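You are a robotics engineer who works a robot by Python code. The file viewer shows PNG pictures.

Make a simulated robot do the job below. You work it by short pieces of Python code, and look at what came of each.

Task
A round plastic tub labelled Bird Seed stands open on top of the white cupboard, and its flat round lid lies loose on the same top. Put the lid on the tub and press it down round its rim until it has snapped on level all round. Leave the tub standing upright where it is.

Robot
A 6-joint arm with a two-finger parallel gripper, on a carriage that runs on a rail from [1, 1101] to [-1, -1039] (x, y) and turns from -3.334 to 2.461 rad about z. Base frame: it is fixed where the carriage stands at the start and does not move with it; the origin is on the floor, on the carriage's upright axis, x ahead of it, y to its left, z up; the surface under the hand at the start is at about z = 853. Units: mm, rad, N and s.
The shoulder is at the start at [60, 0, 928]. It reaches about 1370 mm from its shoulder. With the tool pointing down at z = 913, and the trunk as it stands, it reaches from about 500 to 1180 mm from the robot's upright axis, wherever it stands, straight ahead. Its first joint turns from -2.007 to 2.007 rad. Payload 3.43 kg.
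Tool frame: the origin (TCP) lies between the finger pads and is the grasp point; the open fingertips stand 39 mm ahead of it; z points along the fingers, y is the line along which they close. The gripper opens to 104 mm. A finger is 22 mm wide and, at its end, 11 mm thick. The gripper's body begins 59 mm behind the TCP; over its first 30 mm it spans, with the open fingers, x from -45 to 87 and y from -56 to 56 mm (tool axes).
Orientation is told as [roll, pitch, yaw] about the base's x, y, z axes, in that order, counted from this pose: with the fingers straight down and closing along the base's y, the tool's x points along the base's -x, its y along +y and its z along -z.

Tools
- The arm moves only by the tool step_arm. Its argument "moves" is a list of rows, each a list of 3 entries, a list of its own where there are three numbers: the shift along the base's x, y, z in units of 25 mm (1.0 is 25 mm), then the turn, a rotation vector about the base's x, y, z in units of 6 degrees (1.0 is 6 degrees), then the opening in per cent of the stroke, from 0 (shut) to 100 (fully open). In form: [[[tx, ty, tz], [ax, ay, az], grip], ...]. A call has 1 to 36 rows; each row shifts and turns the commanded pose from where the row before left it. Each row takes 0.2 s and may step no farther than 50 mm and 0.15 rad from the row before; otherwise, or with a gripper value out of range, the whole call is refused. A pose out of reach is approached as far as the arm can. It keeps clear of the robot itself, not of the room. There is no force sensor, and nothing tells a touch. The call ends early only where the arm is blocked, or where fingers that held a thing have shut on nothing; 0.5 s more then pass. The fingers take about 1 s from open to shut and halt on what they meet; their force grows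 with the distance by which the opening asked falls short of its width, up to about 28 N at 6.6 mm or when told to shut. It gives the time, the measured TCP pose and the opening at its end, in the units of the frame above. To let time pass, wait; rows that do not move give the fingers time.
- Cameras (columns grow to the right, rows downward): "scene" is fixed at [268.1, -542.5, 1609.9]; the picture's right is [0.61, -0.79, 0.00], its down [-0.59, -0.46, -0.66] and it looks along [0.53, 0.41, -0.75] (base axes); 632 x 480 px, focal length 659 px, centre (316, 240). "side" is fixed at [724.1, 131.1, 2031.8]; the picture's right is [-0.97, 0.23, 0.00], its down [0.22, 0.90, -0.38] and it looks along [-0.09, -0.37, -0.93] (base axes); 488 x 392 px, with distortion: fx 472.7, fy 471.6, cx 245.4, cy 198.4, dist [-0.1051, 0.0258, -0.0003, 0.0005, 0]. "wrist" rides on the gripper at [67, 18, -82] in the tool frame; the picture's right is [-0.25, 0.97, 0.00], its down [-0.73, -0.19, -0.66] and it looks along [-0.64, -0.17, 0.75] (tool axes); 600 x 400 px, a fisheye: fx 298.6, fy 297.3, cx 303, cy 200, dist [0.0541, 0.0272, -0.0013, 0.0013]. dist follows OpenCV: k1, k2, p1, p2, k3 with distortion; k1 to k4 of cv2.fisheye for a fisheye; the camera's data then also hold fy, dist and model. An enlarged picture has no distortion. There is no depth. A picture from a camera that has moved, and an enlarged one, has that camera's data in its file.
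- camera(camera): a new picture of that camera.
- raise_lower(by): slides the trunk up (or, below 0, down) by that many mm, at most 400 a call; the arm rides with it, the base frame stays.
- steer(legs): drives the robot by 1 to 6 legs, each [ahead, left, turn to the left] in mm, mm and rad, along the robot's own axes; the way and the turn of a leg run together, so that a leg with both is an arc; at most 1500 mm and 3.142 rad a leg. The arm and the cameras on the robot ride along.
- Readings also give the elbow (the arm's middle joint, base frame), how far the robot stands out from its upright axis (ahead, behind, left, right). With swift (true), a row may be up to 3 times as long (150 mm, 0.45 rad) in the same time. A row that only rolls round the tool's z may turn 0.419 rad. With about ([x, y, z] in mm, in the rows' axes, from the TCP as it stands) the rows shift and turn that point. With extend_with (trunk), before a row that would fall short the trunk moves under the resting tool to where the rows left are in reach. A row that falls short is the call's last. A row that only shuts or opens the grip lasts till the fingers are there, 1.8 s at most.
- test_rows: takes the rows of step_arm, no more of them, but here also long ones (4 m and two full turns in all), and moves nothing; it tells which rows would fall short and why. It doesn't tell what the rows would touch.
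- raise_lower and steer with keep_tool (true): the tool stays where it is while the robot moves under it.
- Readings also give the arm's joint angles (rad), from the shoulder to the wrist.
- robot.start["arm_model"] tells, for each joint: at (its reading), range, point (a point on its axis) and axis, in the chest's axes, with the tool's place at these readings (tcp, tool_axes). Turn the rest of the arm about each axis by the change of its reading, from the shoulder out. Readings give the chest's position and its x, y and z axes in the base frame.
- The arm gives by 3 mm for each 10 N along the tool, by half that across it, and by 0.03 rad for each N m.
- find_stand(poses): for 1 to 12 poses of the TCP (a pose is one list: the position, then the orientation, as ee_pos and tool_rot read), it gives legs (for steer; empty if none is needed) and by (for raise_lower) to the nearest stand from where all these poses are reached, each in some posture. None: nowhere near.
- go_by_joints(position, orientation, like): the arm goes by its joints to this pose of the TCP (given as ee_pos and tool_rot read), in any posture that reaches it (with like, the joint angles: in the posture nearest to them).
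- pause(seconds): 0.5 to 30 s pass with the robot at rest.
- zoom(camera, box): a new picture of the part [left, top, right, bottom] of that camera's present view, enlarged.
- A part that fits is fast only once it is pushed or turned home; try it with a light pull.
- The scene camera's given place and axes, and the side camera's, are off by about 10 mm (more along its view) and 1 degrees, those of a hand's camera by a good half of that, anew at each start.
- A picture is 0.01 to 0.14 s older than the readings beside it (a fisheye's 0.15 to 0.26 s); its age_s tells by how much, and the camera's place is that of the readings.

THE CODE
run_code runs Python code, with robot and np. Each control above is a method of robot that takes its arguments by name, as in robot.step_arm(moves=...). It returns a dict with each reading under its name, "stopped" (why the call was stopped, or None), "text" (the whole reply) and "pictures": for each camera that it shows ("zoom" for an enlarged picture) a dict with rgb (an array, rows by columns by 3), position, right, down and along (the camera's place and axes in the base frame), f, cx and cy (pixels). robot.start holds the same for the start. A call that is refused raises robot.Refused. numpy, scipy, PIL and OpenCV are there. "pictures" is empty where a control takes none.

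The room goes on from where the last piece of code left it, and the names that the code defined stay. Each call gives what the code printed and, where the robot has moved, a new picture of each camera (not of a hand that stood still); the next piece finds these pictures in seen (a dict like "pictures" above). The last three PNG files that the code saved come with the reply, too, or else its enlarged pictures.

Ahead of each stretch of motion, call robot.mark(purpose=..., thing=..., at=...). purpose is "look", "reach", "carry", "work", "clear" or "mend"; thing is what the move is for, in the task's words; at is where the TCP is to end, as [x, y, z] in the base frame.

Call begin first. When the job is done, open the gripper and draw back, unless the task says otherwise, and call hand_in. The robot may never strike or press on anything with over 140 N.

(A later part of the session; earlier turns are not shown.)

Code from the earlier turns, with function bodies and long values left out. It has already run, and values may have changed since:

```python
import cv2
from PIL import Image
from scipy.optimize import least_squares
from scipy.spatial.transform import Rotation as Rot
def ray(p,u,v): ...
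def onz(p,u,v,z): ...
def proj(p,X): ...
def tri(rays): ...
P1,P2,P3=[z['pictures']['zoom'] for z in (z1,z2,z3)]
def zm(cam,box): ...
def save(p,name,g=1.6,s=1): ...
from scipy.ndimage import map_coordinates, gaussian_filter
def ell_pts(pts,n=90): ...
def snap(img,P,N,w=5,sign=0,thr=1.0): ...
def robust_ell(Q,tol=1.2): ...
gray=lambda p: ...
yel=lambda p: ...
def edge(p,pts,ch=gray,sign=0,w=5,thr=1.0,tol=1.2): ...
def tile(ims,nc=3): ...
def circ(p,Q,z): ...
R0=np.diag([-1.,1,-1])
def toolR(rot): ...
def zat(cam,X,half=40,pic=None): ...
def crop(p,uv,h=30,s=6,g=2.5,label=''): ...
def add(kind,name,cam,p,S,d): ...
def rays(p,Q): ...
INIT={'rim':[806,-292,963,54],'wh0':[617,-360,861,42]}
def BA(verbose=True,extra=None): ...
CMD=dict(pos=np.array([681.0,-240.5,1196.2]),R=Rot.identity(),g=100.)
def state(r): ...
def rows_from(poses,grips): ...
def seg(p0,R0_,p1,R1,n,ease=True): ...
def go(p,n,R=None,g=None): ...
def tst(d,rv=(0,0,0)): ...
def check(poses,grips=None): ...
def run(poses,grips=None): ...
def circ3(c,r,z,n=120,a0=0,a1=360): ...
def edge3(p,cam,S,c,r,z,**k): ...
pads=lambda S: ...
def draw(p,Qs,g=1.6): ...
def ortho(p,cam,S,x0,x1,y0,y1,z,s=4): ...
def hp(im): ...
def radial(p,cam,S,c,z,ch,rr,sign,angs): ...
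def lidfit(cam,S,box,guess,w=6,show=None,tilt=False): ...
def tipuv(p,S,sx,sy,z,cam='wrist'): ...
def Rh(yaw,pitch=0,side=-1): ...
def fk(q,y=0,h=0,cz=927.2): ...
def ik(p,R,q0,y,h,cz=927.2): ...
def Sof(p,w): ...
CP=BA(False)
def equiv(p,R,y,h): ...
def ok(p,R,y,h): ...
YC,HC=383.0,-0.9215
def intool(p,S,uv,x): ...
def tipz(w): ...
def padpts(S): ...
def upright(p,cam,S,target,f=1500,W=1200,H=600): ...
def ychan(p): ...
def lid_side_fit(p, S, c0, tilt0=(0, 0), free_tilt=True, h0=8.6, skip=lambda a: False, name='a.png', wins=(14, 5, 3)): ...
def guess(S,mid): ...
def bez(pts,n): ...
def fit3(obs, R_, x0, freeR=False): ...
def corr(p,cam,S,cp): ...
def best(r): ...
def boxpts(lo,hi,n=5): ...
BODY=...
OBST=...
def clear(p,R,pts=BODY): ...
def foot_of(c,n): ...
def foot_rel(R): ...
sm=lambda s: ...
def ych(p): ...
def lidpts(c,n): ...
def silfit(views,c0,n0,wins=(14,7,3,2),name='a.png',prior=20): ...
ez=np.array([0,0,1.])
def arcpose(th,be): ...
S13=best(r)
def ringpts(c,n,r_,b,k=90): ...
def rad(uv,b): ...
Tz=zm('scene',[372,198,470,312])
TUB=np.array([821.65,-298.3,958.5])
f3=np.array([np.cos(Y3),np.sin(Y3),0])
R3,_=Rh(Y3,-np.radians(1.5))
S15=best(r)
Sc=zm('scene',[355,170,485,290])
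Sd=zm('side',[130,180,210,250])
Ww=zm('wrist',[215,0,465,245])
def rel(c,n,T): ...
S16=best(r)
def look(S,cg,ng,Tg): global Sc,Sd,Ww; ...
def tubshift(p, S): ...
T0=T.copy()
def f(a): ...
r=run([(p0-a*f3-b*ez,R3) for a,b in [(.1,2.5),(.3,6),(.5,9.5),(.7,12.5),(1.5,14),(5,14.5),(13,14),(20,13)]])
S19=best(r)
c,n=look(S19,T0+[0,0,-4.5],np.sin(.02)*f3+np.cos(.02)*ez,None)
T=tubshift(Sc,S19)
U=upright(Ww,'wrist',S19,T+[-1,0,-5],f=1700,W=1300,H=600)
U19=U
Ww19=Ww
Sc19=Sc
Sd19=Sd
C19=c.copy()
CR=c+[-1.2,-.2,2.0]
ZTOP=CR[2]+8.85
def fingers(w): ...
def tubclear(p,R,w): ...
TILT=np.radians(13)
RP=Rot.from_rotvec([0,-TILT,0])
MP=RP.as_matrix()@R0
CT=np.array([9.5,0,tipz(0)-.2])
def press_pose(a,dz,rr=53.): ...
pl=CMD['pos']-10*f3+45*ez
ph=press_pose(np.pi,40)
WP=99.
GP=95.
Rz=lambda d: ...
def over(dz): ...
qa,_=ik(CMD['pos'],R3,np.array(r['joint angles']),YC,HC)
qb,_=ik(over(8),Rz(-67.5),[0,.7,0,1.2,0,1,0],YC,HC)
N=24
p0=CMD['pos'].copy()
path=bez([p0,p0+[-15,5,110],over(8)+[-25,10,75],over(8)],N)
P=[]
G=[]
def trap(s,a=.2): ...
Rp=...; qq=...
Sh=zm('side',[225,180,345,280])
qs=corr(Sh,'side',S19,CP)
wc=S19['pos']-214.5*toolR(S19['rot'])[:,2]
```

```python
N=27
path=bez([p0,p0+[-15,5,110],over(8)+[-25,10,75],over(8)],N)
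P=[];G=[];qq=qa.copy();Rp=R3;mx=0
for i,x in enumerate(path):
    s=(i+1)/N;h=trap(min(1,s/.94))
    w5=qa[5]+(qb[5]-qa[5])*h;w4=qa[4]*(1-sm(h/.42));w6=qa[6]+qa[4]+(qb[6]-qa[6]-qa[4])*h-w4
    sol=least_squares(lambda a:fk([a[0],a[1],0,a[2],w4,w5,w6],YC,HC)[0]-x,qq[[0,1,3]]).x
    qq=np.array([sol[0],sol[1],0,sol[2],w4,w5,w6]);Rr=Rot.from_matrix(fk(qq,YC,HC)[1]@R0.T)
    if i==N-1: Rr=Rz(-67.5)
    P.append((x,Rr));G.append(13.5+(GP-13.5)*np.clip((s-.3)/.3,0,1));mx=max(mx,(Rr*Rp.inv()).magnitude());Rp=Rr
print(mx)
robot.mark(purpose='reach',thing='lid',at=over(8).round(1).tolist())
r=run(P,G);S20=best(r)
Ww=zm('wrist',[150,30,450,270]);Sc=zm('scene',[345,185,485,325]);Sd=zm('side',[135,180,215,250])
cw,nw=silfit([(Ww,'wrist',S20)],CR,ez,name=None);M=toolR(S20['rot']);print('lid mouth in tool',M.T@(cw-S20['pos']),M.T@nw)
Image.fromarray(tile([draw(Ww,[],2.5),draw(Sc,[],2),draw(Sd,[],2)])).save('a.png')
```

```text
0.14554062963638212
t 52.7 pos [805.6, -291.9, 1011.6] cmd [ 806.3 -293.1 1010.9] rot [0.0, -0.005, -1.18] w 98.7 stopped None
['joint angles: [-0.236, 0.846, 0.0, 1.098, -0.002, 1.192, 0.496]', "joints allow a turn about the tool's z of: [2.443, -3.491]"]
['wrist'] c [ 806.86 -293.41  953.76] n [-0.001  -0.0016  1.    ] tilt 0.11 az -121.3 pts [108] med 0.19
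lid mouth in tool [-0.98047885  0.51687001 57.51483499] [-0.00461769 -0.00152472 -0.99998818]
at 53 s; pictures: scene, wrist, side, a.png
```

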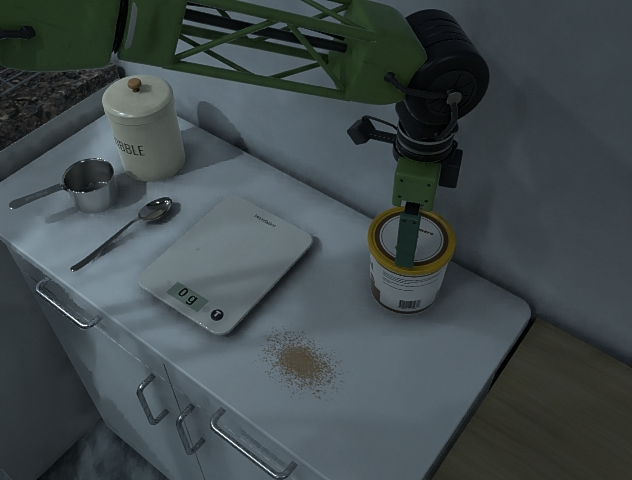

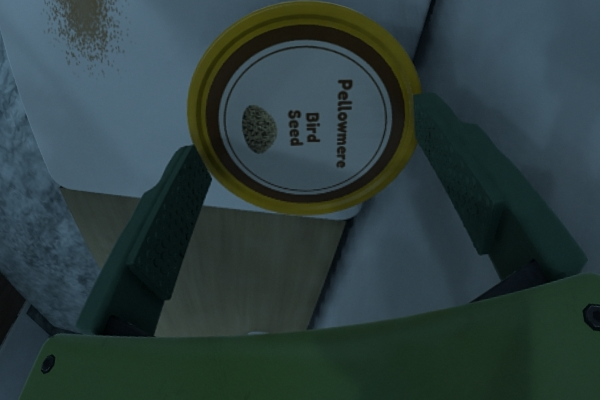

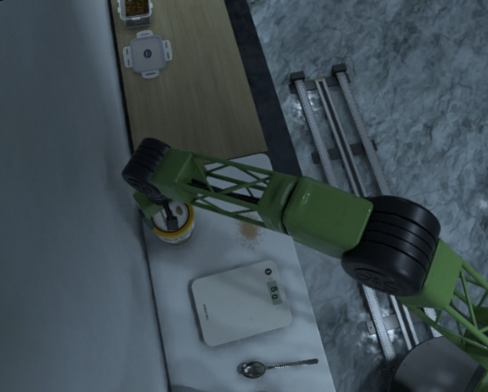

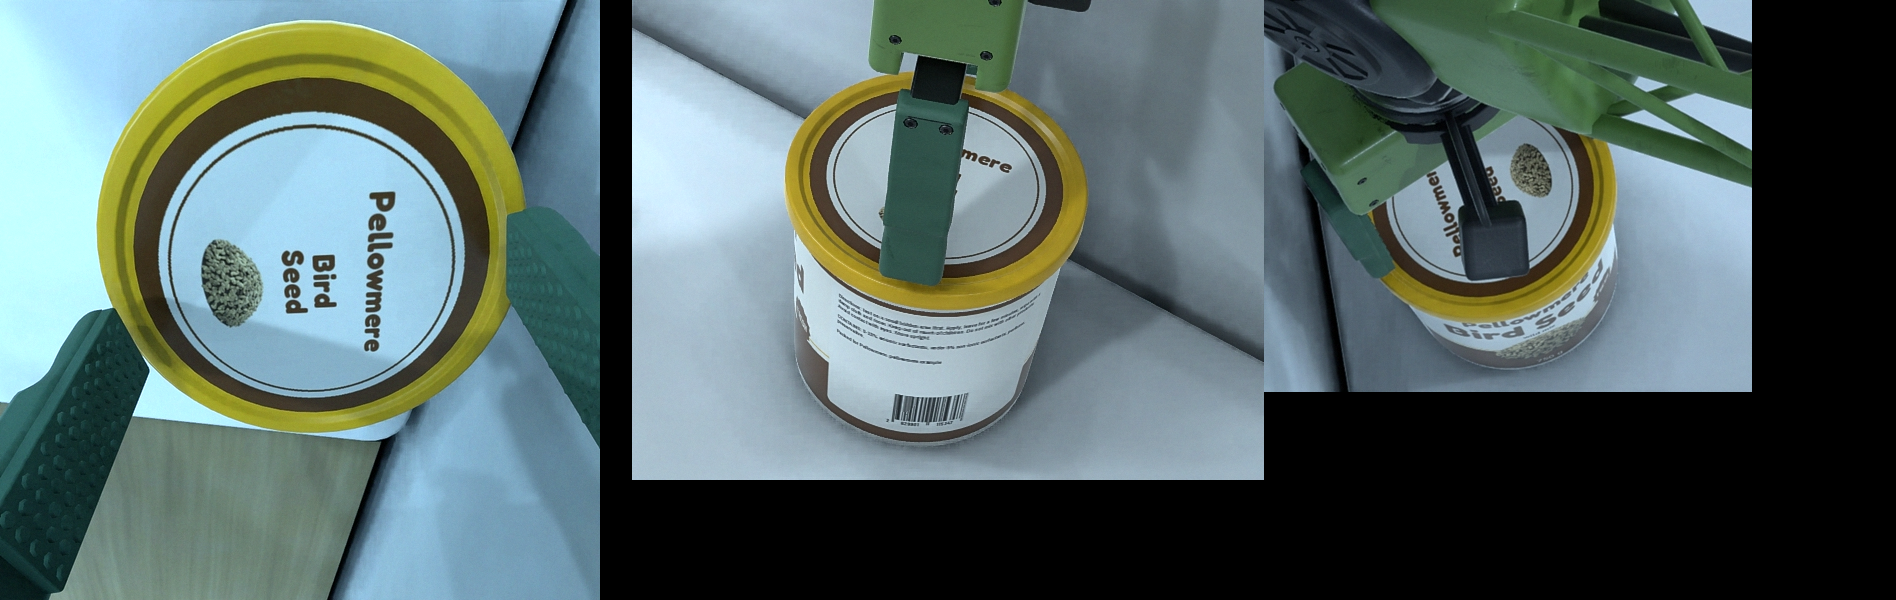

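```python
XY=CMD['pos'][:2]+[.8,-.7];ZC=1000.2
at=lambda z:np.array([*XY,z])
def labelfit(views,c0,n0=ez):
    c=np.array(c0,float);n=np.array(n0,float)
    for w in (6,2.5):
        obs=[]
        for p,cam,S in views:
            q=corr(p,cam,S,CP);X=ringpts(c,n,48.9,0,160);Pp=proj(q,X);Nn=proj(q,c+(X-c)*1.01)-Pp
            Tt=np.roll(Pp,-1,0)-np.roll(Pp,1,0);N_=np.stack([Tt[:,1],-Tt[:,0]],1);N_*=np.sign((N_*Nn).sum(1))[:,None];N_/=np.linalg.norm(N_,axis=1)[:,None]
            Y=ych(p);Q=[]
            for i in range(160):
                e=snap(Y,Pp[i:i+1],N_[i:i+1],w,1,4)
                if len(e):
                    o=e[0]-4*N_[i];v=map_coordinates(Y,[[o[1]],[o[0]]],order=1)[0]
                    if 4<v<35: Q.append(e[0])
            if len(Q)>5: obs.append((q,np.array(Q)))
        c,n,Rr,sd=fit3(obs,48.9,(c,n),freeR=True)
    print('label',c.round(2),'tilt x,y deg',np.degrees(n[:2]).round(2),'R',round(Rr,2),'sd',round(sd,2),[len(o[1]) for o in obs]);return c,n
L19=labelfit([(Sc19,'scene',S19),(Sd19,'side',S19)],C19+7.5*ez)
L20=labelfit([(Sc,'scene',S20),(Sd,'side',S20)],L19[0])
def status(r,dz=-1.2):
    global Ww,Sc,Sd
    S=best(r);Ww=zm('wrist',[150,30,450,270]);Sc=zm('scene',[345,185,485,325]);Sd=zm('side',[135,180,215,250])
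    c,n=labelfit([(Sc,'scene',S),(Sd,'side',S)],L19[0]+dz*ez);print('  moved',(c-L19[0]).round(2))
    cw,nw=silfit([(Ww,'wrist',S)],[806.9,-293.4,952.5],ez,name=None);M=toolR(S['rot']);print('  lid mouth in tool',(M.T@(cw-S['pos'])).round(2))
    tubshift(Sc,S)
    Image.fromarray(tile([draw(Ww,[],2.5),draw(Sc,[],2),draw(Sd,[],2)])).save('a.png')
robot.mark(purpose='work',thing='lid',at=at(ZC-2.5).round(1).tolist())
Rr=Rz(-67.5)
r=run([(at(ZC+d),Rr) for d in (6,1,-3,-7,-11,-15,-17.5,-17.5)]);status(r)
```

```text
label [ 807.19 -293.04  961.83] tilt x,y deg [-0.02 -0.2 ] R 48.86 sd 0.14 [160, 160]
label [ 807.2  -293.08  961.85] tilt x,y deg [-0.06 -0.17] R 48.87 sd 0.19 [133, 79]
t 54.3 pos [807.1, -293.7, 1001.9] cmd [ 807.1 -293.8  982.7] rot [0.001, -0.008, -1.18] w 98.7 stopped None
['joint angles: [-0.236, 0.857, 0.0, 1.098, -0.002, 1.18, 0.496]', "joints allow a turn about the tool's z of: [2.443, -3.491]"]
label [ 807.33 -292.93  960.55] tilt x,y deg [-0.08 -0.12] R 48.88 sd 0.19 [128, 78]
  moved [ 0.13  0.11 -1.28]
['wrist'] c [ 806.53 -293.23  944.24] n [-0.0002  0.0006  1.    ] tilt 0.04 az 104.7 pts [99] med 0.24
  lid mouth in tool [ 0.98 -0.34 48.05]
tub shift [-14.12   5.42   0.  ] score 0.68 tub [ 807.53 -292.88  958.5 ]
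at 54 s; pictures: scene, wrist, side, a.png
```

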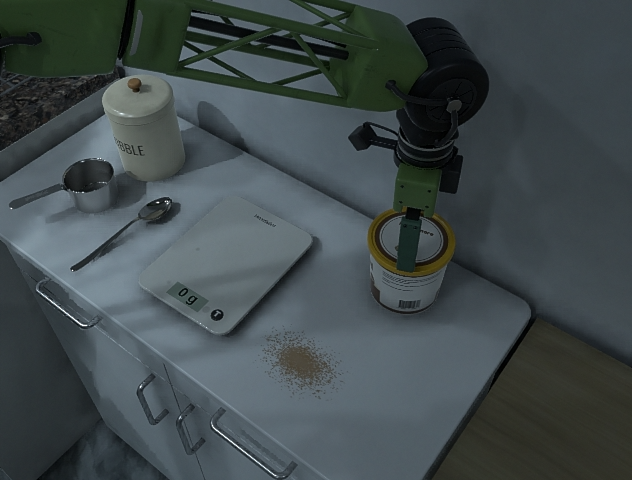

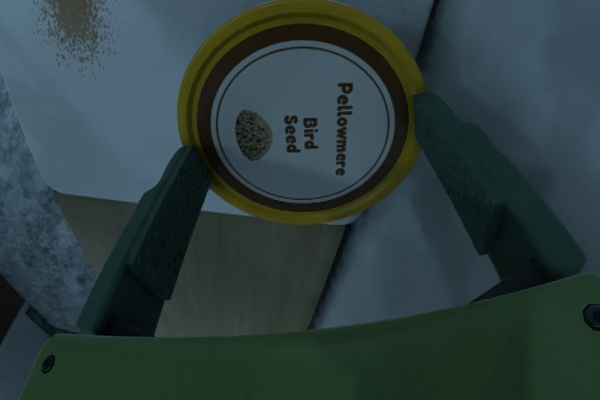

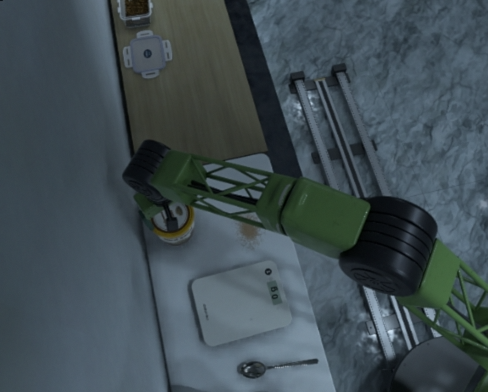

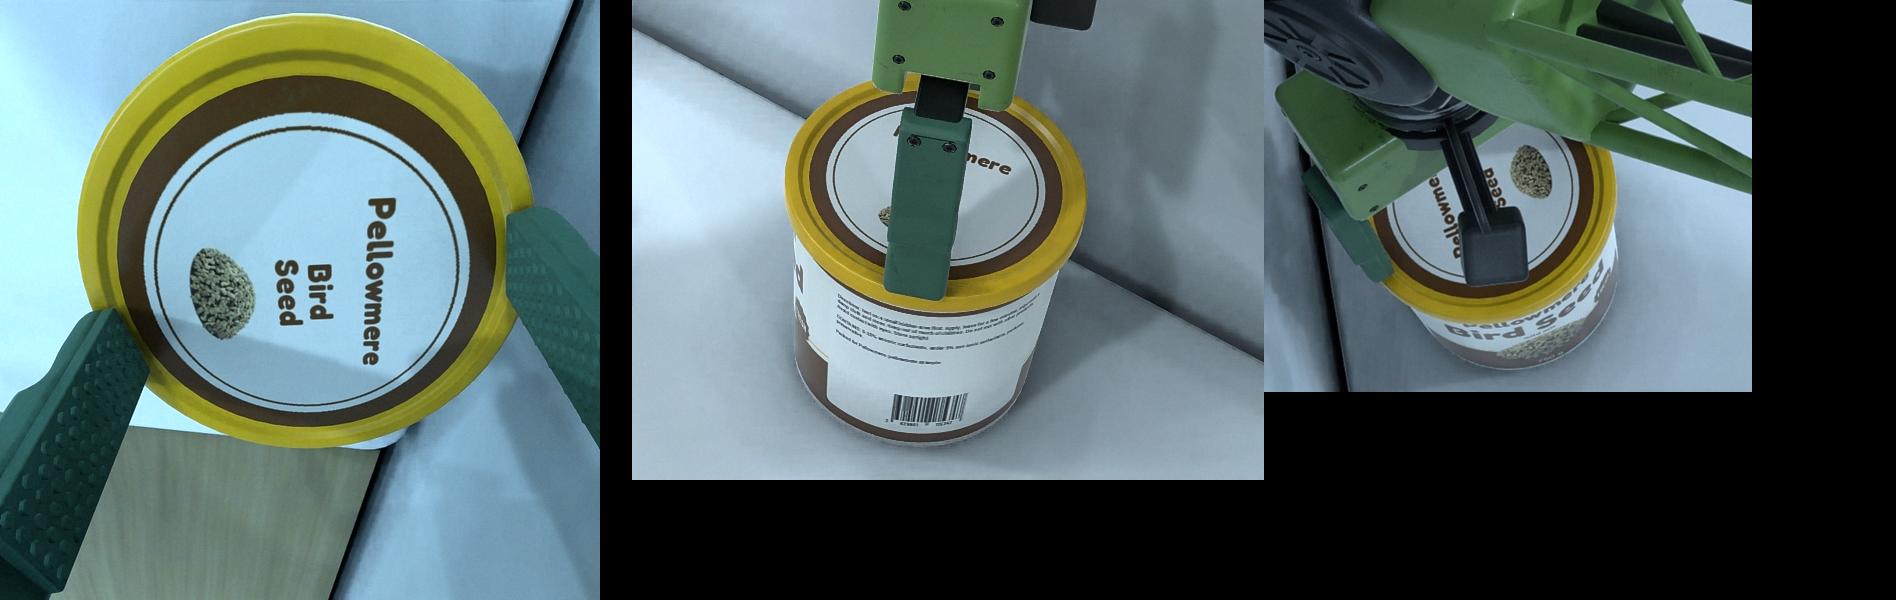

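```python
def oncyl(q,uv,c,R_):
    o,d=ray(q,*uv);e=o[:2]-c[:2];a=d[:2]@d[:2];b=e@d[:2];t=(-b-np.sqrt(b*b-a*(e@e-R_*R_)))/a;return o+t*d
ax=np.array([806.3,-293.5])
q=corr(Ww19,'wrist',S16,CP);k=lambda u,v:((u+.5)/1.5-.5,(v+.5)/1.5-.5)
print('S16 rim',[oncyl(q,k(*uv),ax,54.3)[2].round(2) for uv in [(438,300),(478,540),(505,700)]],'stripe top',[oncyl(q,k(*uv),ax,54.0)[2].round(2) for uv in [(566,280),(604,520),(618,700)]])
q=corr(Ww19,'wrist',S15,CP);k=lambda u,v:((u+.5)/2-.5,(v+.5)/2-.5);ax2=np.array([819.8,-297.5])
print('S15 rim',[oncyl(q,k(*uv),ax2,54.3)[2].round(2) for uv in [(795,280),(842,560),(868,850)]],'stripe top',[oncyl(q,k(*uv),ax2,54.0)[2].round(2) for uv in [(975,280),(1021,560),(1030,850)]])
# lid at rest: edges straight from the stored side view
for u in (520,700,900):
    col=gaussian_filter(U19['rgb'].astype(float),(1,3,0))[:,u];y=col[:,0]-col[:,2];g=col.mean(1)
    vt=100+np.gradient(y)[100:200].argmax();vb=200+np.gradient(y)[200:290].argmin();vs=300+np.gradient(g)[300:345].argmin();vs2=345+np.gradient(g)[345:390].argmax()
    print(u,'lid top',oncyl(U19,(u,vt),ax,57.5)[2].round(2),'mouth',oncyl(U19,(u,vb),ax,58.3)[2].round(2),'stripe',oncyl(U19,(u,vs),ax,54.0)[2].round(2),oncyl(U19,(u,vs2),ax,54.0)[2].round(2))
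qs=corr(Tz,'scene',S13,CP);g=gaussian_filter(gray(Tz),(.6,1.5))
for u in (300,320,340):
    d=np.gradient(g[:,u]);v1=275+d[275:295].argmax();v2=300+d[300:315].argmin();print('scene',oncyl(qs,(u,v1),TUB,54.3)[2].round(2),oncyl(qs,(u,v2),TUB,54.0)[2].round(2))
```

```text
S16 rim [np.float64(962.08), np.float64(962.0), np.float64(961.57)] stripe top [np.float64(950.02), np.float64(949.7), np.float64(949.45)]
S15 rim [np.float64(959.87), np.float64(960.1), np.float64(960.15)] stripe top [np.float64(948.68), np.float64(948.67), np.float64(948.59)]
520 lid top 964.17 mouth 955.24 stripe 948.45 945.56
700 lid top 964.19 mouth 955.23 stripe 948.49 945.62
900 lid top 964.23 mouth 955.29 stripe 948.47 945.6
scene 958.22 946.78
scene 958.05 946.44
scene 958.49 946.7
at 54 s; pictures: none, as the robot has not moved
```

```python
robot.mark(purpose='work',thing='lid',at=at(1001).round(1).tolist())
r=run([(at(979.5),Rr),(at(977),Rr),(at(977),Rr)]);status(r,-1.7)
```

```text
t 55.0 pos [807.0, -293.5, 1001.8] cmd [ 807.1 -293.8  977. ] rot [0.0, -0.011, -1.179] w 98.7 stopped None
['joint angles: [-0.236, 0.857, 0.0, 1.1, -0.003, 1.176, 0.496]', "joints allow a turn about the tool's z of: [2.443, -3.491]"]
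label [ 807.26 -292.89  960.55] tilt x,y deg [-0.12 -0.14] R 48.88 sd 0.18 [127, 79]
  moved [ 0.06  0.15 -1.28]
['wrist'] c [ 806.48 -293.21  941.4 ] n [0.0005 0.0011 1.    ] tilt 0.07 az 63.4 pts [100] med 0.23
  lid mouth in tool [ 1.   -0.34 48.  ]
tub shift [-14.12   5.42   0.  ] score 0.68 tub [ 807.53 -292.88  958.5 ]
at 55 s; pictures: scene, wrist, side, a.png
```

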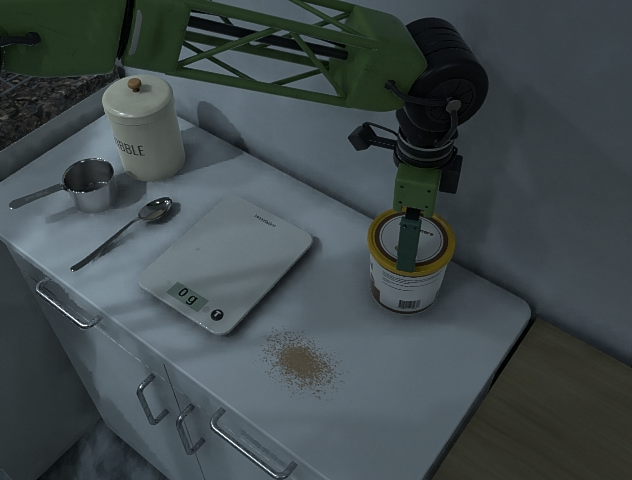

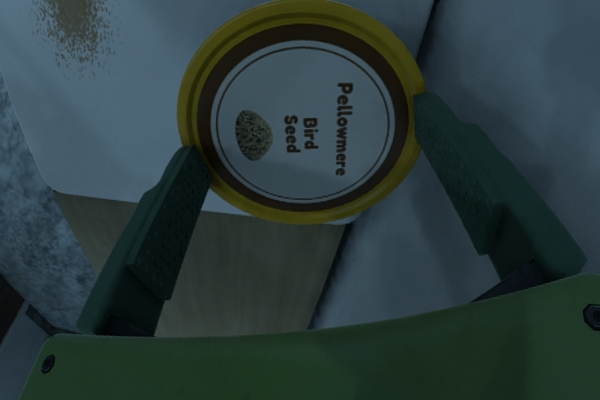

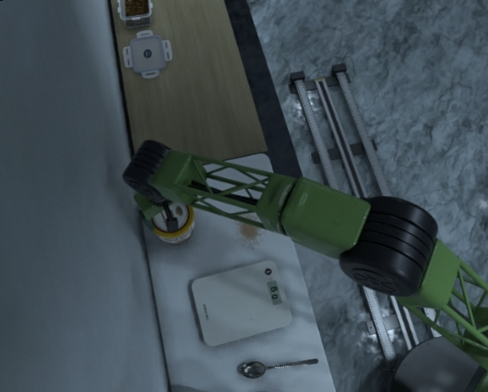

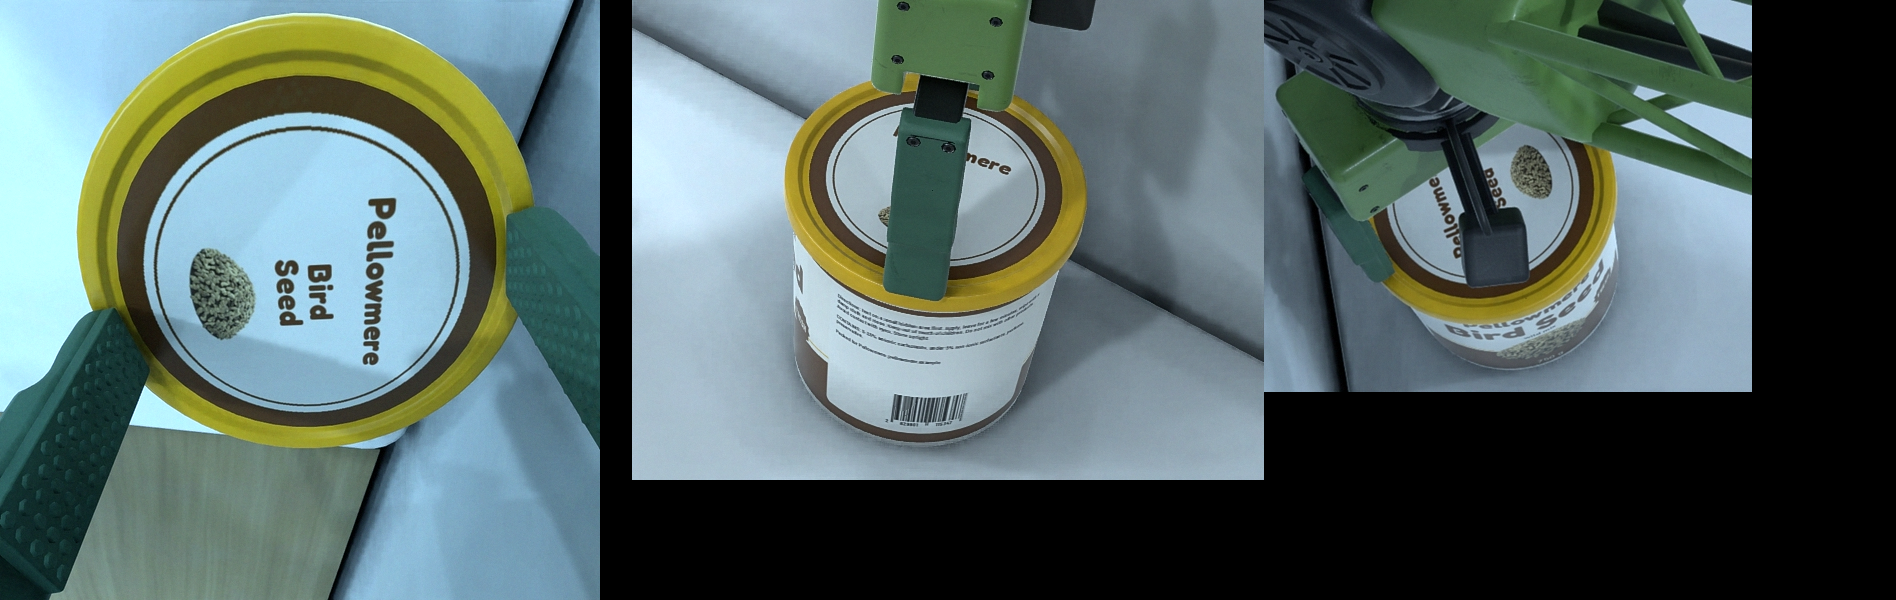

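```python
ZS=1001.5
def hop(y0,y1,z0):
    return [(at((z0+ZS)/2),Rz(y0)),(at(ZS+4),Rz(y0)),(at(ZS+9),Rz(y0+(y1-y0)*.15)),(at(ZS+9),Rz(y0+(y1-y0)*.5)),(at(ZS+9),Rz(y0+(y1-y0)*.85)),(at(ZS+6),Rz(y1))]
robot.mark(purpose='work',thing='lid',at=at(ZS).round(1).tolist())
r=run(hop(-67.5,-22.5,977));status(r)
```

```text
t 56.6 pos [807.0, -291.9, 1008.1] cmd [ 807.1 -293.8 1007.5] rot [0.0, -0.001, -0.388] w 98.7 stopped None
['joint angles: [-0.236, 0.85, 0.0, 1.096, 0.0, 1.194, -0.298]', "joints allow a turn about the tool's z of: [3.316, -2.618]"]
label [ 807.29 -292.77  960.63] tilt x,y deg [-0.03 -0.19] R 48.85 sd 0.14 [114, 47]
  moved [ 0.09  0.28 -1.2 ]
['wrist'] c [ 807.09 -292.62  952.43] n [ 0.0006 -0.0046  1.    ] tilt 0.27 az -82.6 pts [105] med 0.22
  lid mouth in tool [ 0.08  0.26 55.37]
tub shift [-14.12   5.58   0.  ] score 0.68 tub [ 807.53 -292.72  958.5 ]
at 57 s; pictures: scene, wrist, side, a.png
```

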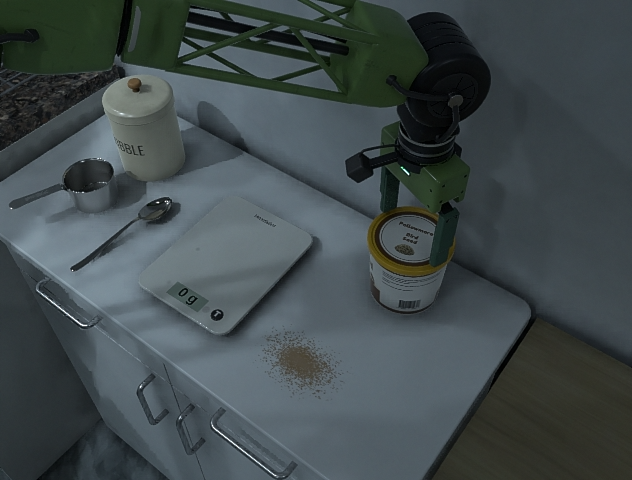

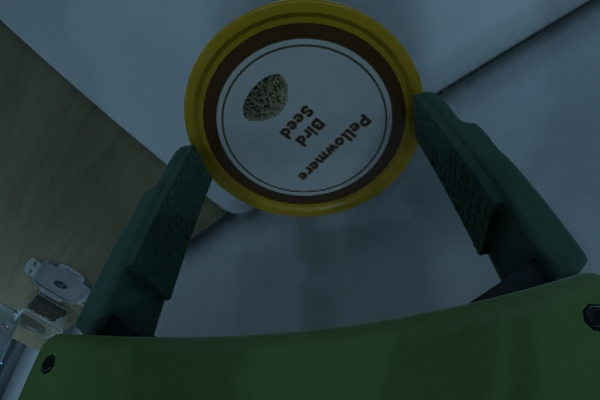

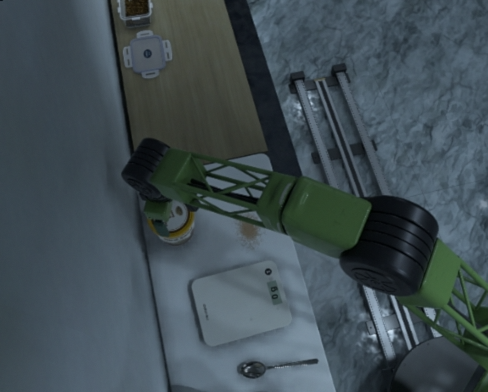

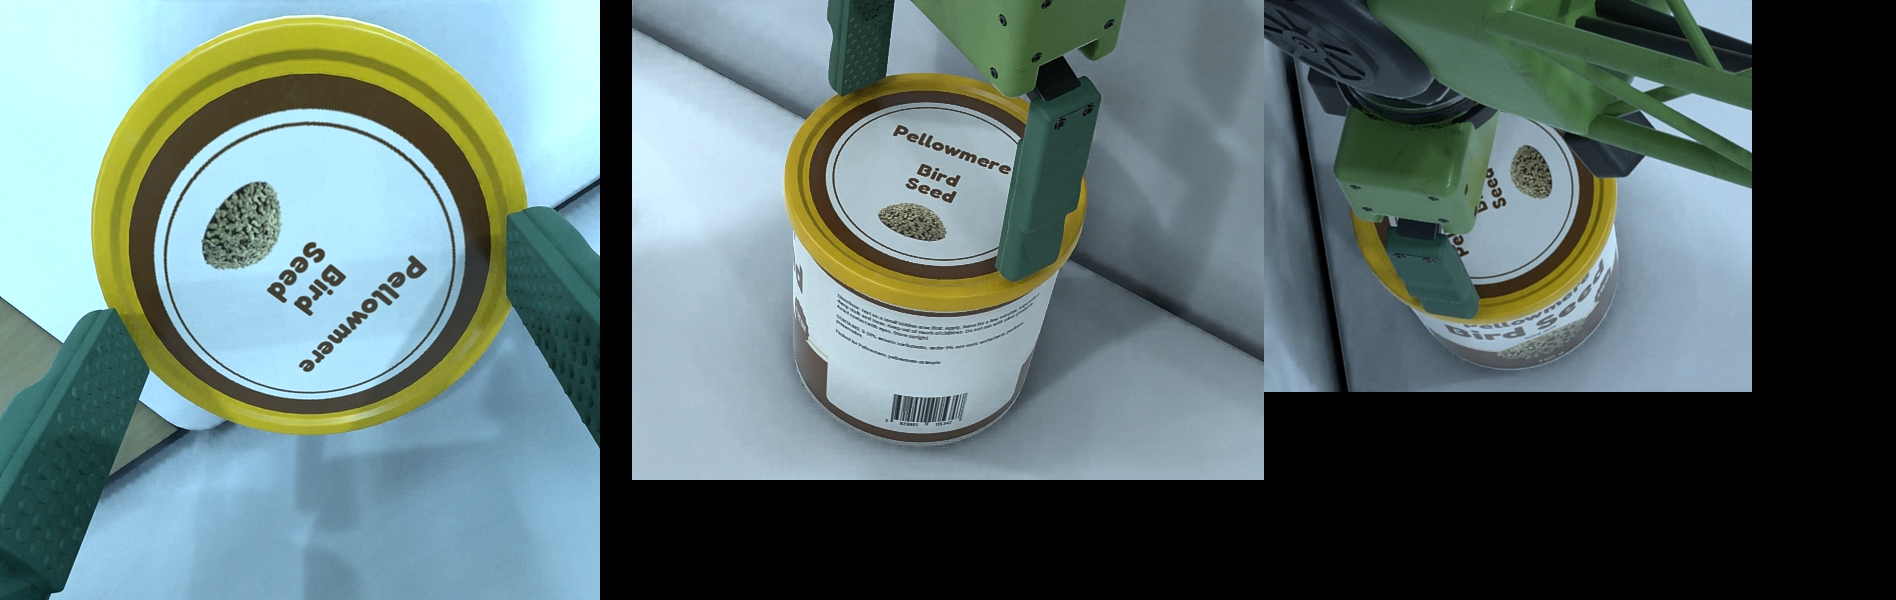

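```python
def push(y): return [(at(ZS+d),Rz(y)) for d in (1,-5,-12,-18,-21,-21)]
robot.mark(purpose='work',thing='lid',at=at(ZS).round(1).tolist())
r=run(push(-22.5)+hop(-22.5,22.5,ZS-21));status(r,-1.7)
```

```text
t 59.3 pos [807.3, -294.0, 1007.6] cmd [ 807.1 -293.8 1007.5] rot [0.003, 0.0, 0.396] w 98.7 stopped None
['joint angles: [-0.234, 0.853, 0.0, 1.089, 0.002, 1.201, -1.086]', "joints allow a turn about the tool's z of: [4.014, -1.92]"]
label [ 807.23 -292.85  960.63] tilt x,y deg [-0.02 -0.12] R 48.87 sd 0.17 [153, 83]
  moved [ 0.03  0.19 -1.2 ]
['wrist'] c [ 806.47 -293.42  953.  ] n [ 0.0003 -0.0011  1.    ] tilt 0.07 az -75.3 pts [105] med 0.14
  lid mouth in tool [ 0.47  0.62 54.55]
tub shift [-14.12   5.42   0.  ] score 0.68 tub [ 807.53 -292.88  958.5 ]
at 59 s; pictures: scene, wrist, side, a.png
```

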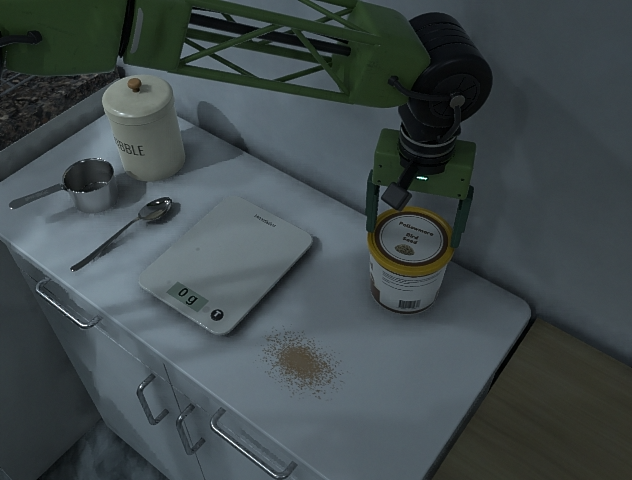

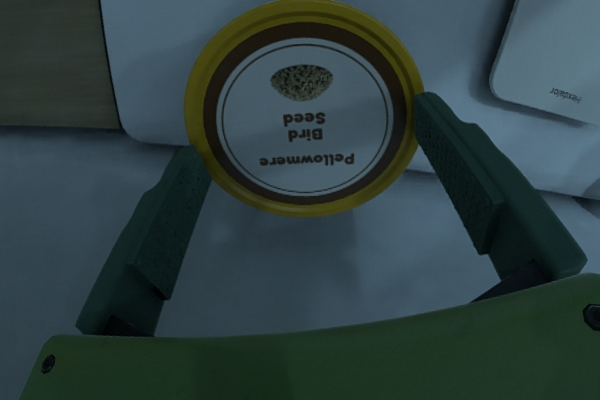

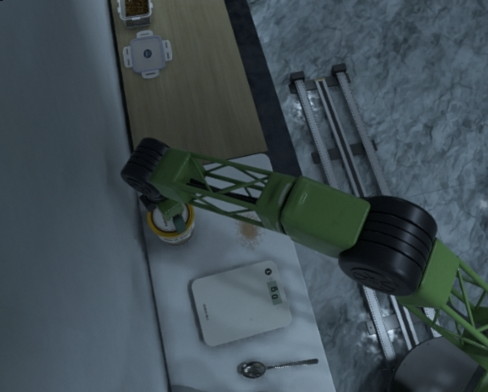

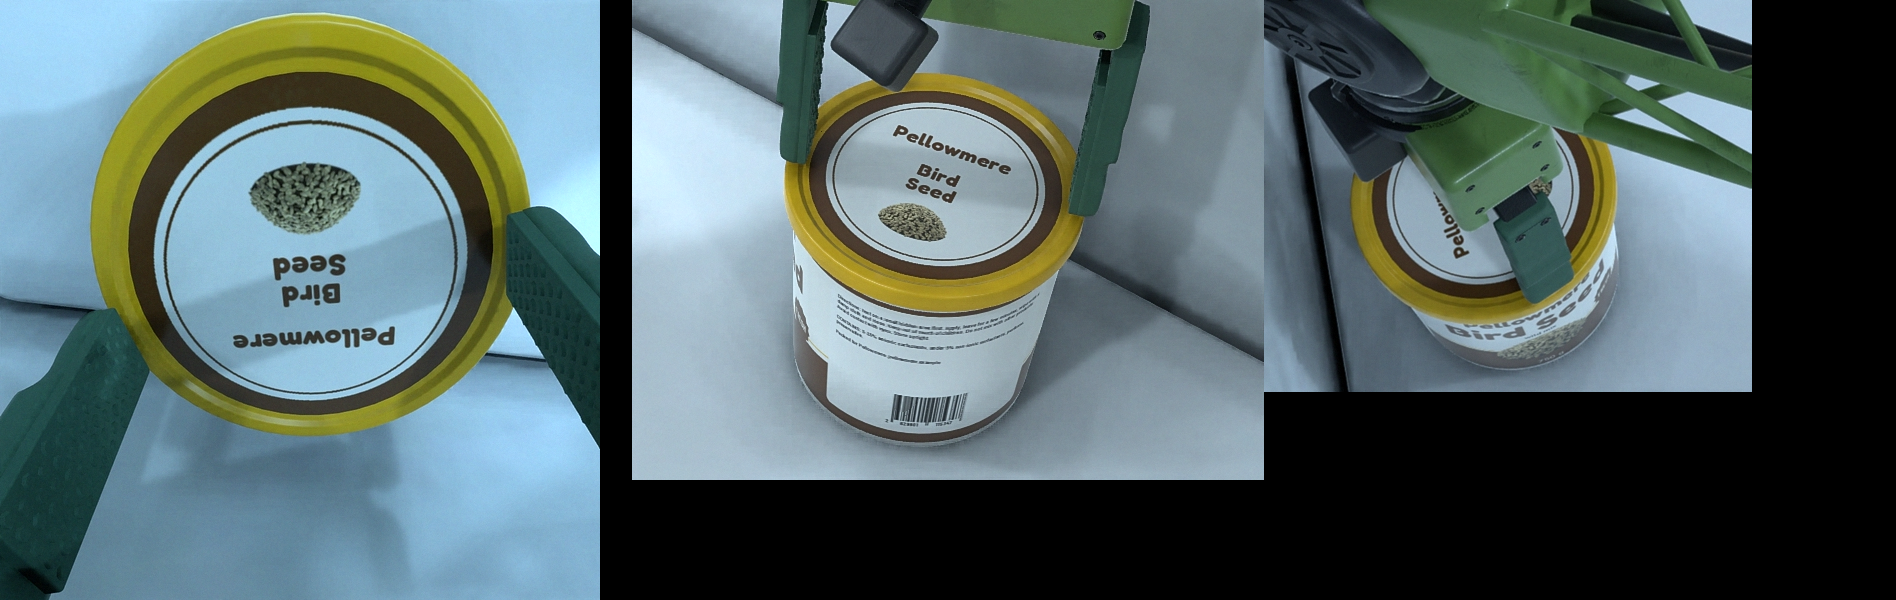

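```python
robot.mark(purpose='work',thing='lid',at=at(ZS).round(1).tolist())
print(clear(at(ZS),Rz(67.5),np.r_[BODY,fingers(99)]))
r=run(push(22.5)+hop(22.5,67.5,ZS-21)+push(67.5)+[(at(ZS+d),Rz(67.5)) for d in (-11,4,18,24)]);status(r,-1.5)
```

```text
{'cup': 109, 'scale': 145, 'handle': 266, 'tbl': 193, 'wall': 20}
t 64.2 pos [807.7, -293.3, 1025.1] cmd [ 807.1 -293.8 1025.5] rot [0.003, -0.006, 1.18] w 98.7 stopped None
['joint angles: [-0.234, 0.845, 0.0, 1.068, 0.002, 1.23, -1.868]', "joints allow a turn about the tool's z of: [4.887, -1.047]"]
label [ 807.04 -292.85  960.69] tilt x,y deg [-0.   -0.09] R 48.89 sd 0.13 [126, 79]
  moved [-0.16  0.2  -1.14]
['wrist'] c [ 807.32 -292.69  953.11] n [ 0.002  -0.0007  1.    ] tilt 0.12 az -18.3 pts [119] med 0.21
  lid mouth in tool [-0.49  0.24 72.19]
tub shift [-14.12   5.42   0.  ] score 0.68 tub [ 807.53 -292.88  958.5 ]
at 64 s; pictures: scene, wrist, side, a.png
```

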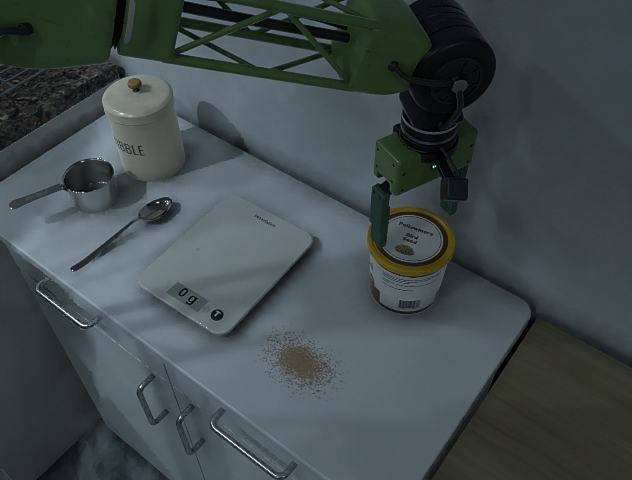

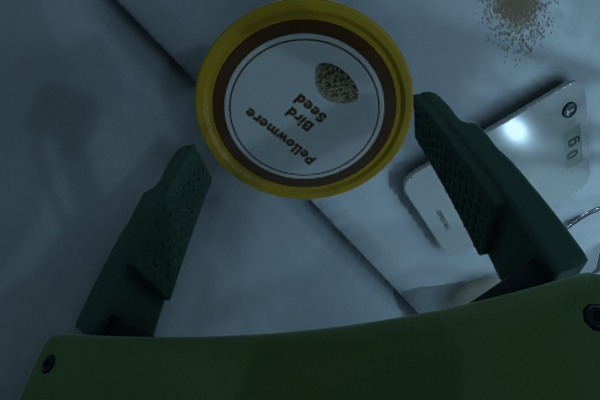

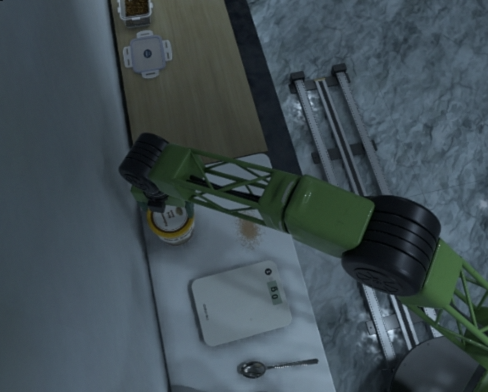

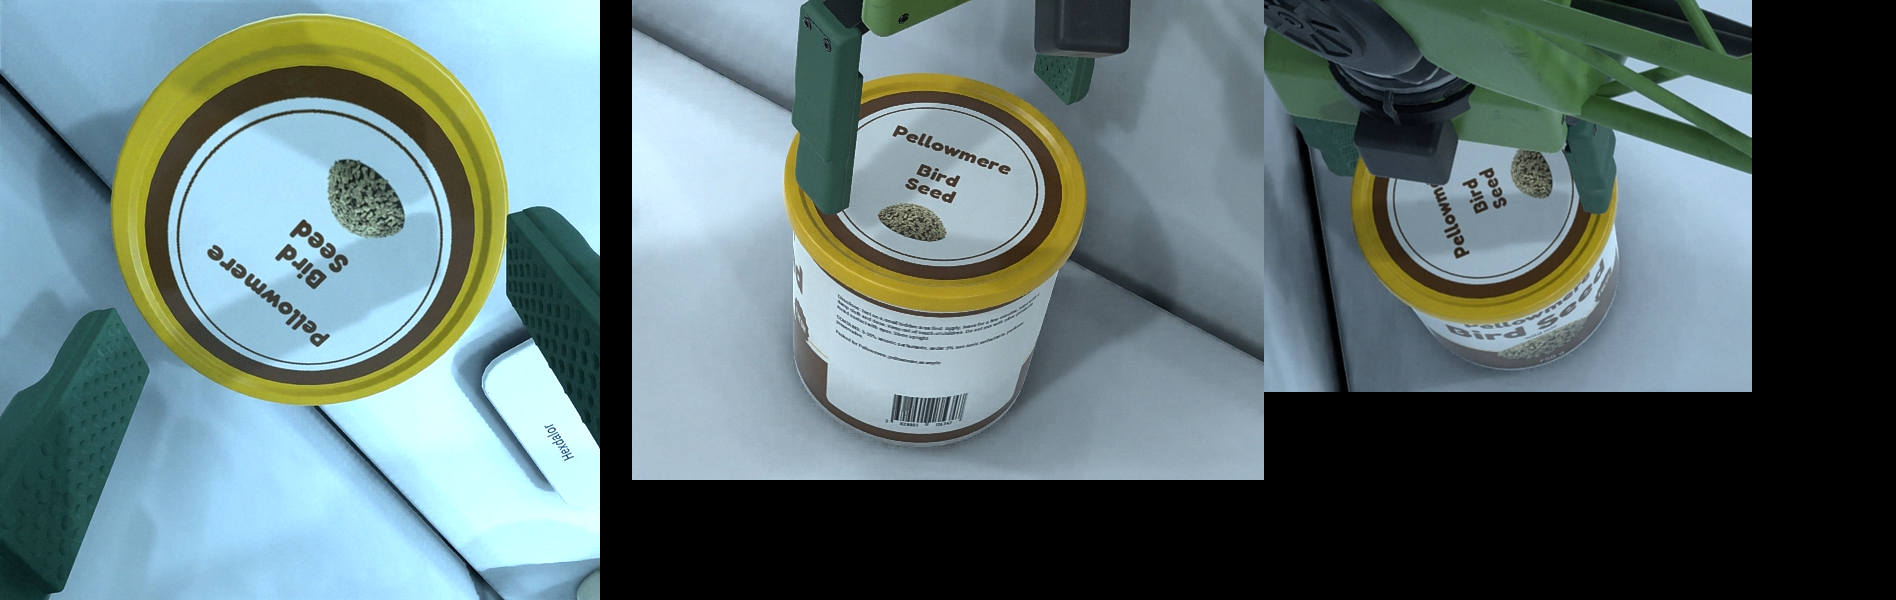

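```python
q=corr(Ww19,'wrist',S15,CP);c15=np.array([824.44,-299.64,981.67]);n15=np.array([0.1897,-0.0748,0.979]);n15/=np.linalg.norm(n15)
def far_b(uv,R_=56.2):
    o,d=ray(q,(uv[0]+.5)/2-.5,(uv[1]+.5)/2-.5);e=o-c15;ep=e-n15*(e@n15);dp=d-n15*(d@n15)
    a=dp@dp;b=ep@dp;t=(-b+np.sqrt(b*b-a*(ep@ep-R_*R_)))/a;return (e+t*d)@n15
for j,m in [((481,200),(538,200)),((515,300),(567,300)),((560,500),(604,500)),((585,700),(622,700))]: print(round(far_b(j),2),round(far_b(m),2),'hollow',round(far_b(j)-far_b(m),2))
Sn=best(r);Z=zm('scene',[365,235,460,310]);TN=np.array([807.3,-292.9,958.5])
def gap(p,S,c):
    qs=corr(p,'scene',S,CP);Y=gaussian_filter(ych(p),.6);g=gaussian_filter(p['rgb'][...,2].astype(float),.6);out=[]
    for a in np.radians(np.arange(175,236,10)):
        d=np.array([np.cos(a),np.sin(a),0]);zz=np.arange(957,949,-.02);uv=proj(qs,np.array([[*(c+58.4*d)[:2],z] for z in zz]));m=zz[np.gradient(map_coordinates(g,[uv[:,1],uv[:,0]],order=3)).argmax()]
        zz=np.arange(945.3,941.5,-.02);uv=proj(qs,np.array([[*(c+53.9*d)[:2],z] for z in zz]));s=zz[np.gradient(map_coordinates(g,[uv[:,1],uv[:,0]],order=3)).argmax()];out.append((m,s))
    return np.array(out).T.round(2)
print('loose',gap(Sc19,S19,np.r_[L19[0][:2],0]));print('now',gap(Z,Sn,np.array([807.04,-292.85,0])))
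save(Z,'a.png',2,2)
```

```text
6.36 -0.04 hollow 6.4
6.58 -0.14 hollow 6.72
6.29 -0.42 hollow 6.71
5.58 -0.51 hollow 6.09
loose [[951.58 950.8  950.42 950.08 950.26 950.38 950.88]
 [944.76 944.68 944.56 944.42 944.5  944.46 944.22]]
now [[951.   950.4  950.04 949.88 949.84 950.14 950.72]
 [944.16 944.22 944.16 944.24 944.1  944.1  944.06]]
at 64 s; pictures: a.png
```

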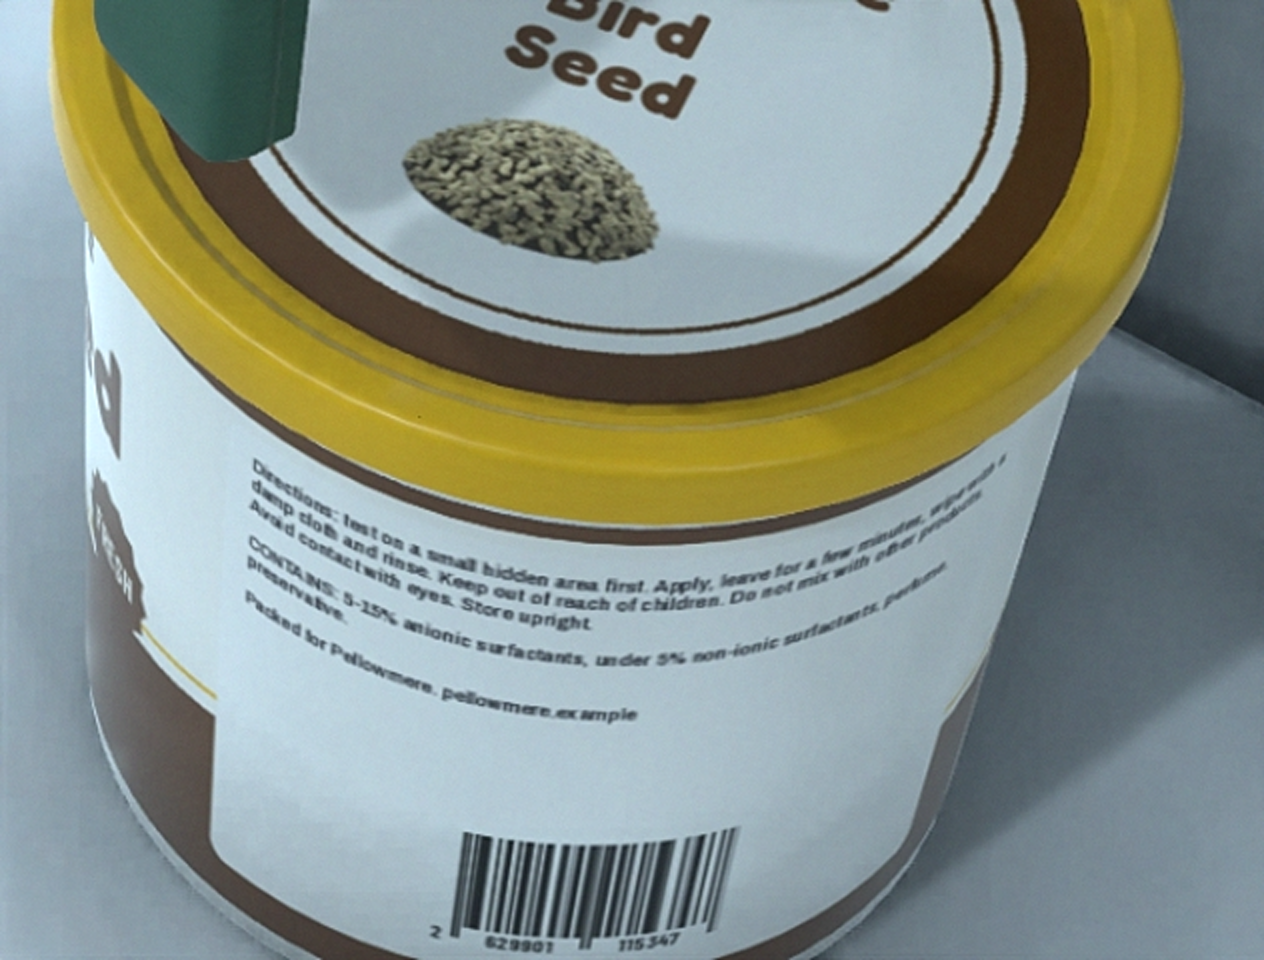

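```python
p0=CMD['pos'].copy();p1=np.array([715,-225,1130.])
robot.mark(purpose='clear',thing='lid',at=p1.tolist())
r=run([(x,Rz(67.5)) for x in bez([p0,p0+[-10,8,70],p1],7)],[100]*7);Sn=best(r)
Sc=zm('scene',[345,185,485,325]);Sd=zm('side',[135,180,215,250])
c,n=labelfit([(Sc,'scene',Sn),(Sd,'side',Sn)],L19[0]-1.2*ez);print('vs loose',(c-L19[0]).round(2));T=tubshift(Sc,Sn);print('tub vs start',(T[:2]-INIT['rim'][:2]).round(1))
Image.fromarray(tile([draw(P1,[],2),draw(zm('scene',[350,190,480,330]),[],2),draw(Sd,[],2)])).save('a.png')
```

```text
t 66.0 pos [715.2, -225.3, 1131.1] cmd [ 715. -225. 1130.] rot [0.001, -0.006, 1.18] w 104.1 stopped None
['joint angles: [-0.229, 0.613, 0.0, 1.323, 0.002, 1.208, -1.873]', "joints allow a turn about the tool's z of: [4.887, -1.047]"]
label [ 807.08 -292.78  960.63] tilt x,y deg [-0.03 -0.19] R 48.86 sd 0.16 [160, 137]
vs loose [-0.11  0.27 -1.2 ]
tub shift [-14.12   5.42   0.  ] score 0.68 tub [ 807.53 -292.88  958.5 ]
tub vs start [-1.1  0.7]
at 66 s; pictures: scene, wrist, side, a.png
```

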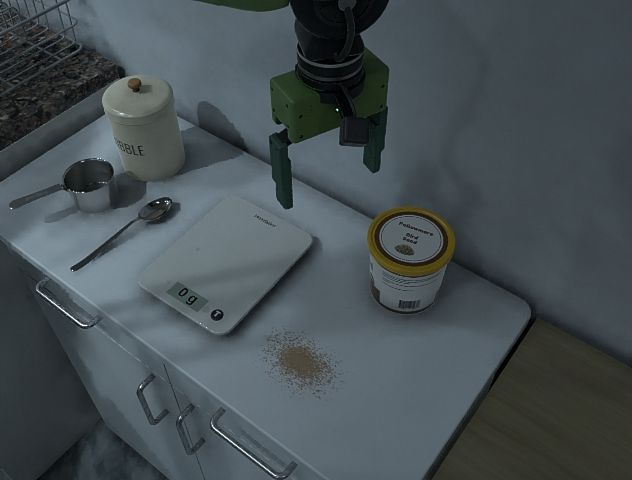

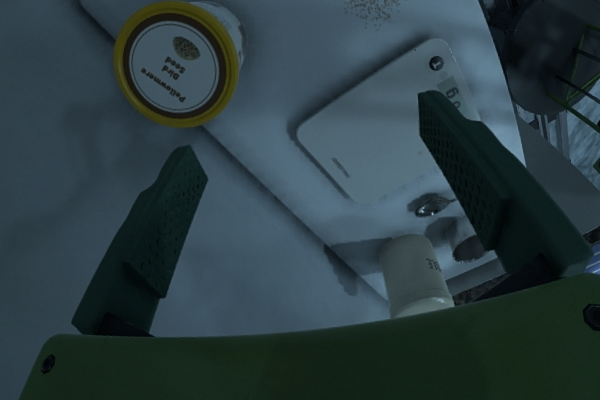

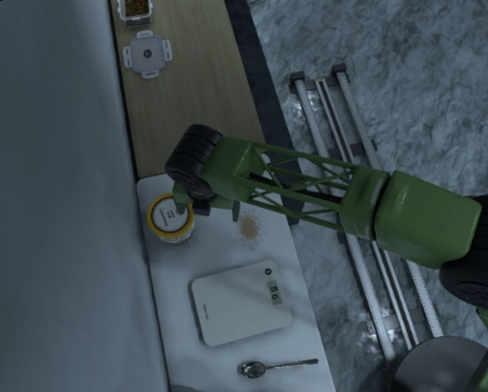

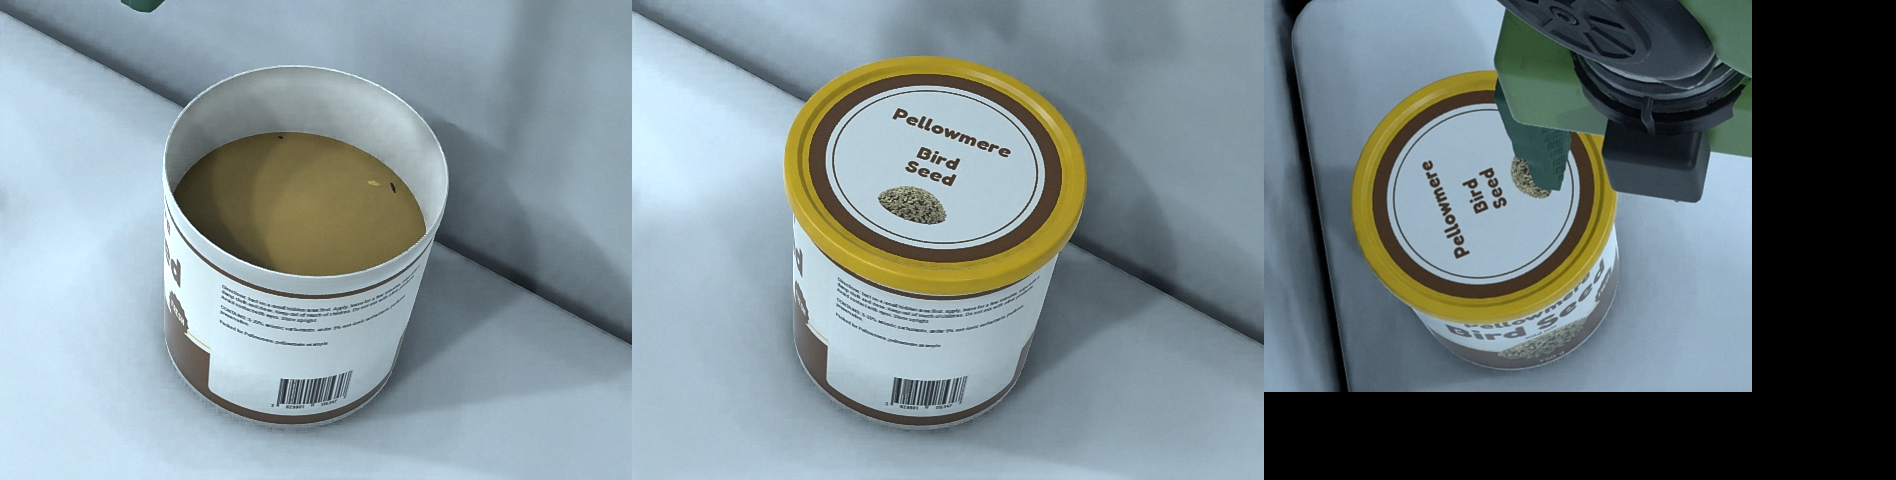

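Request:
hand_in()

```text
Handed in.
```

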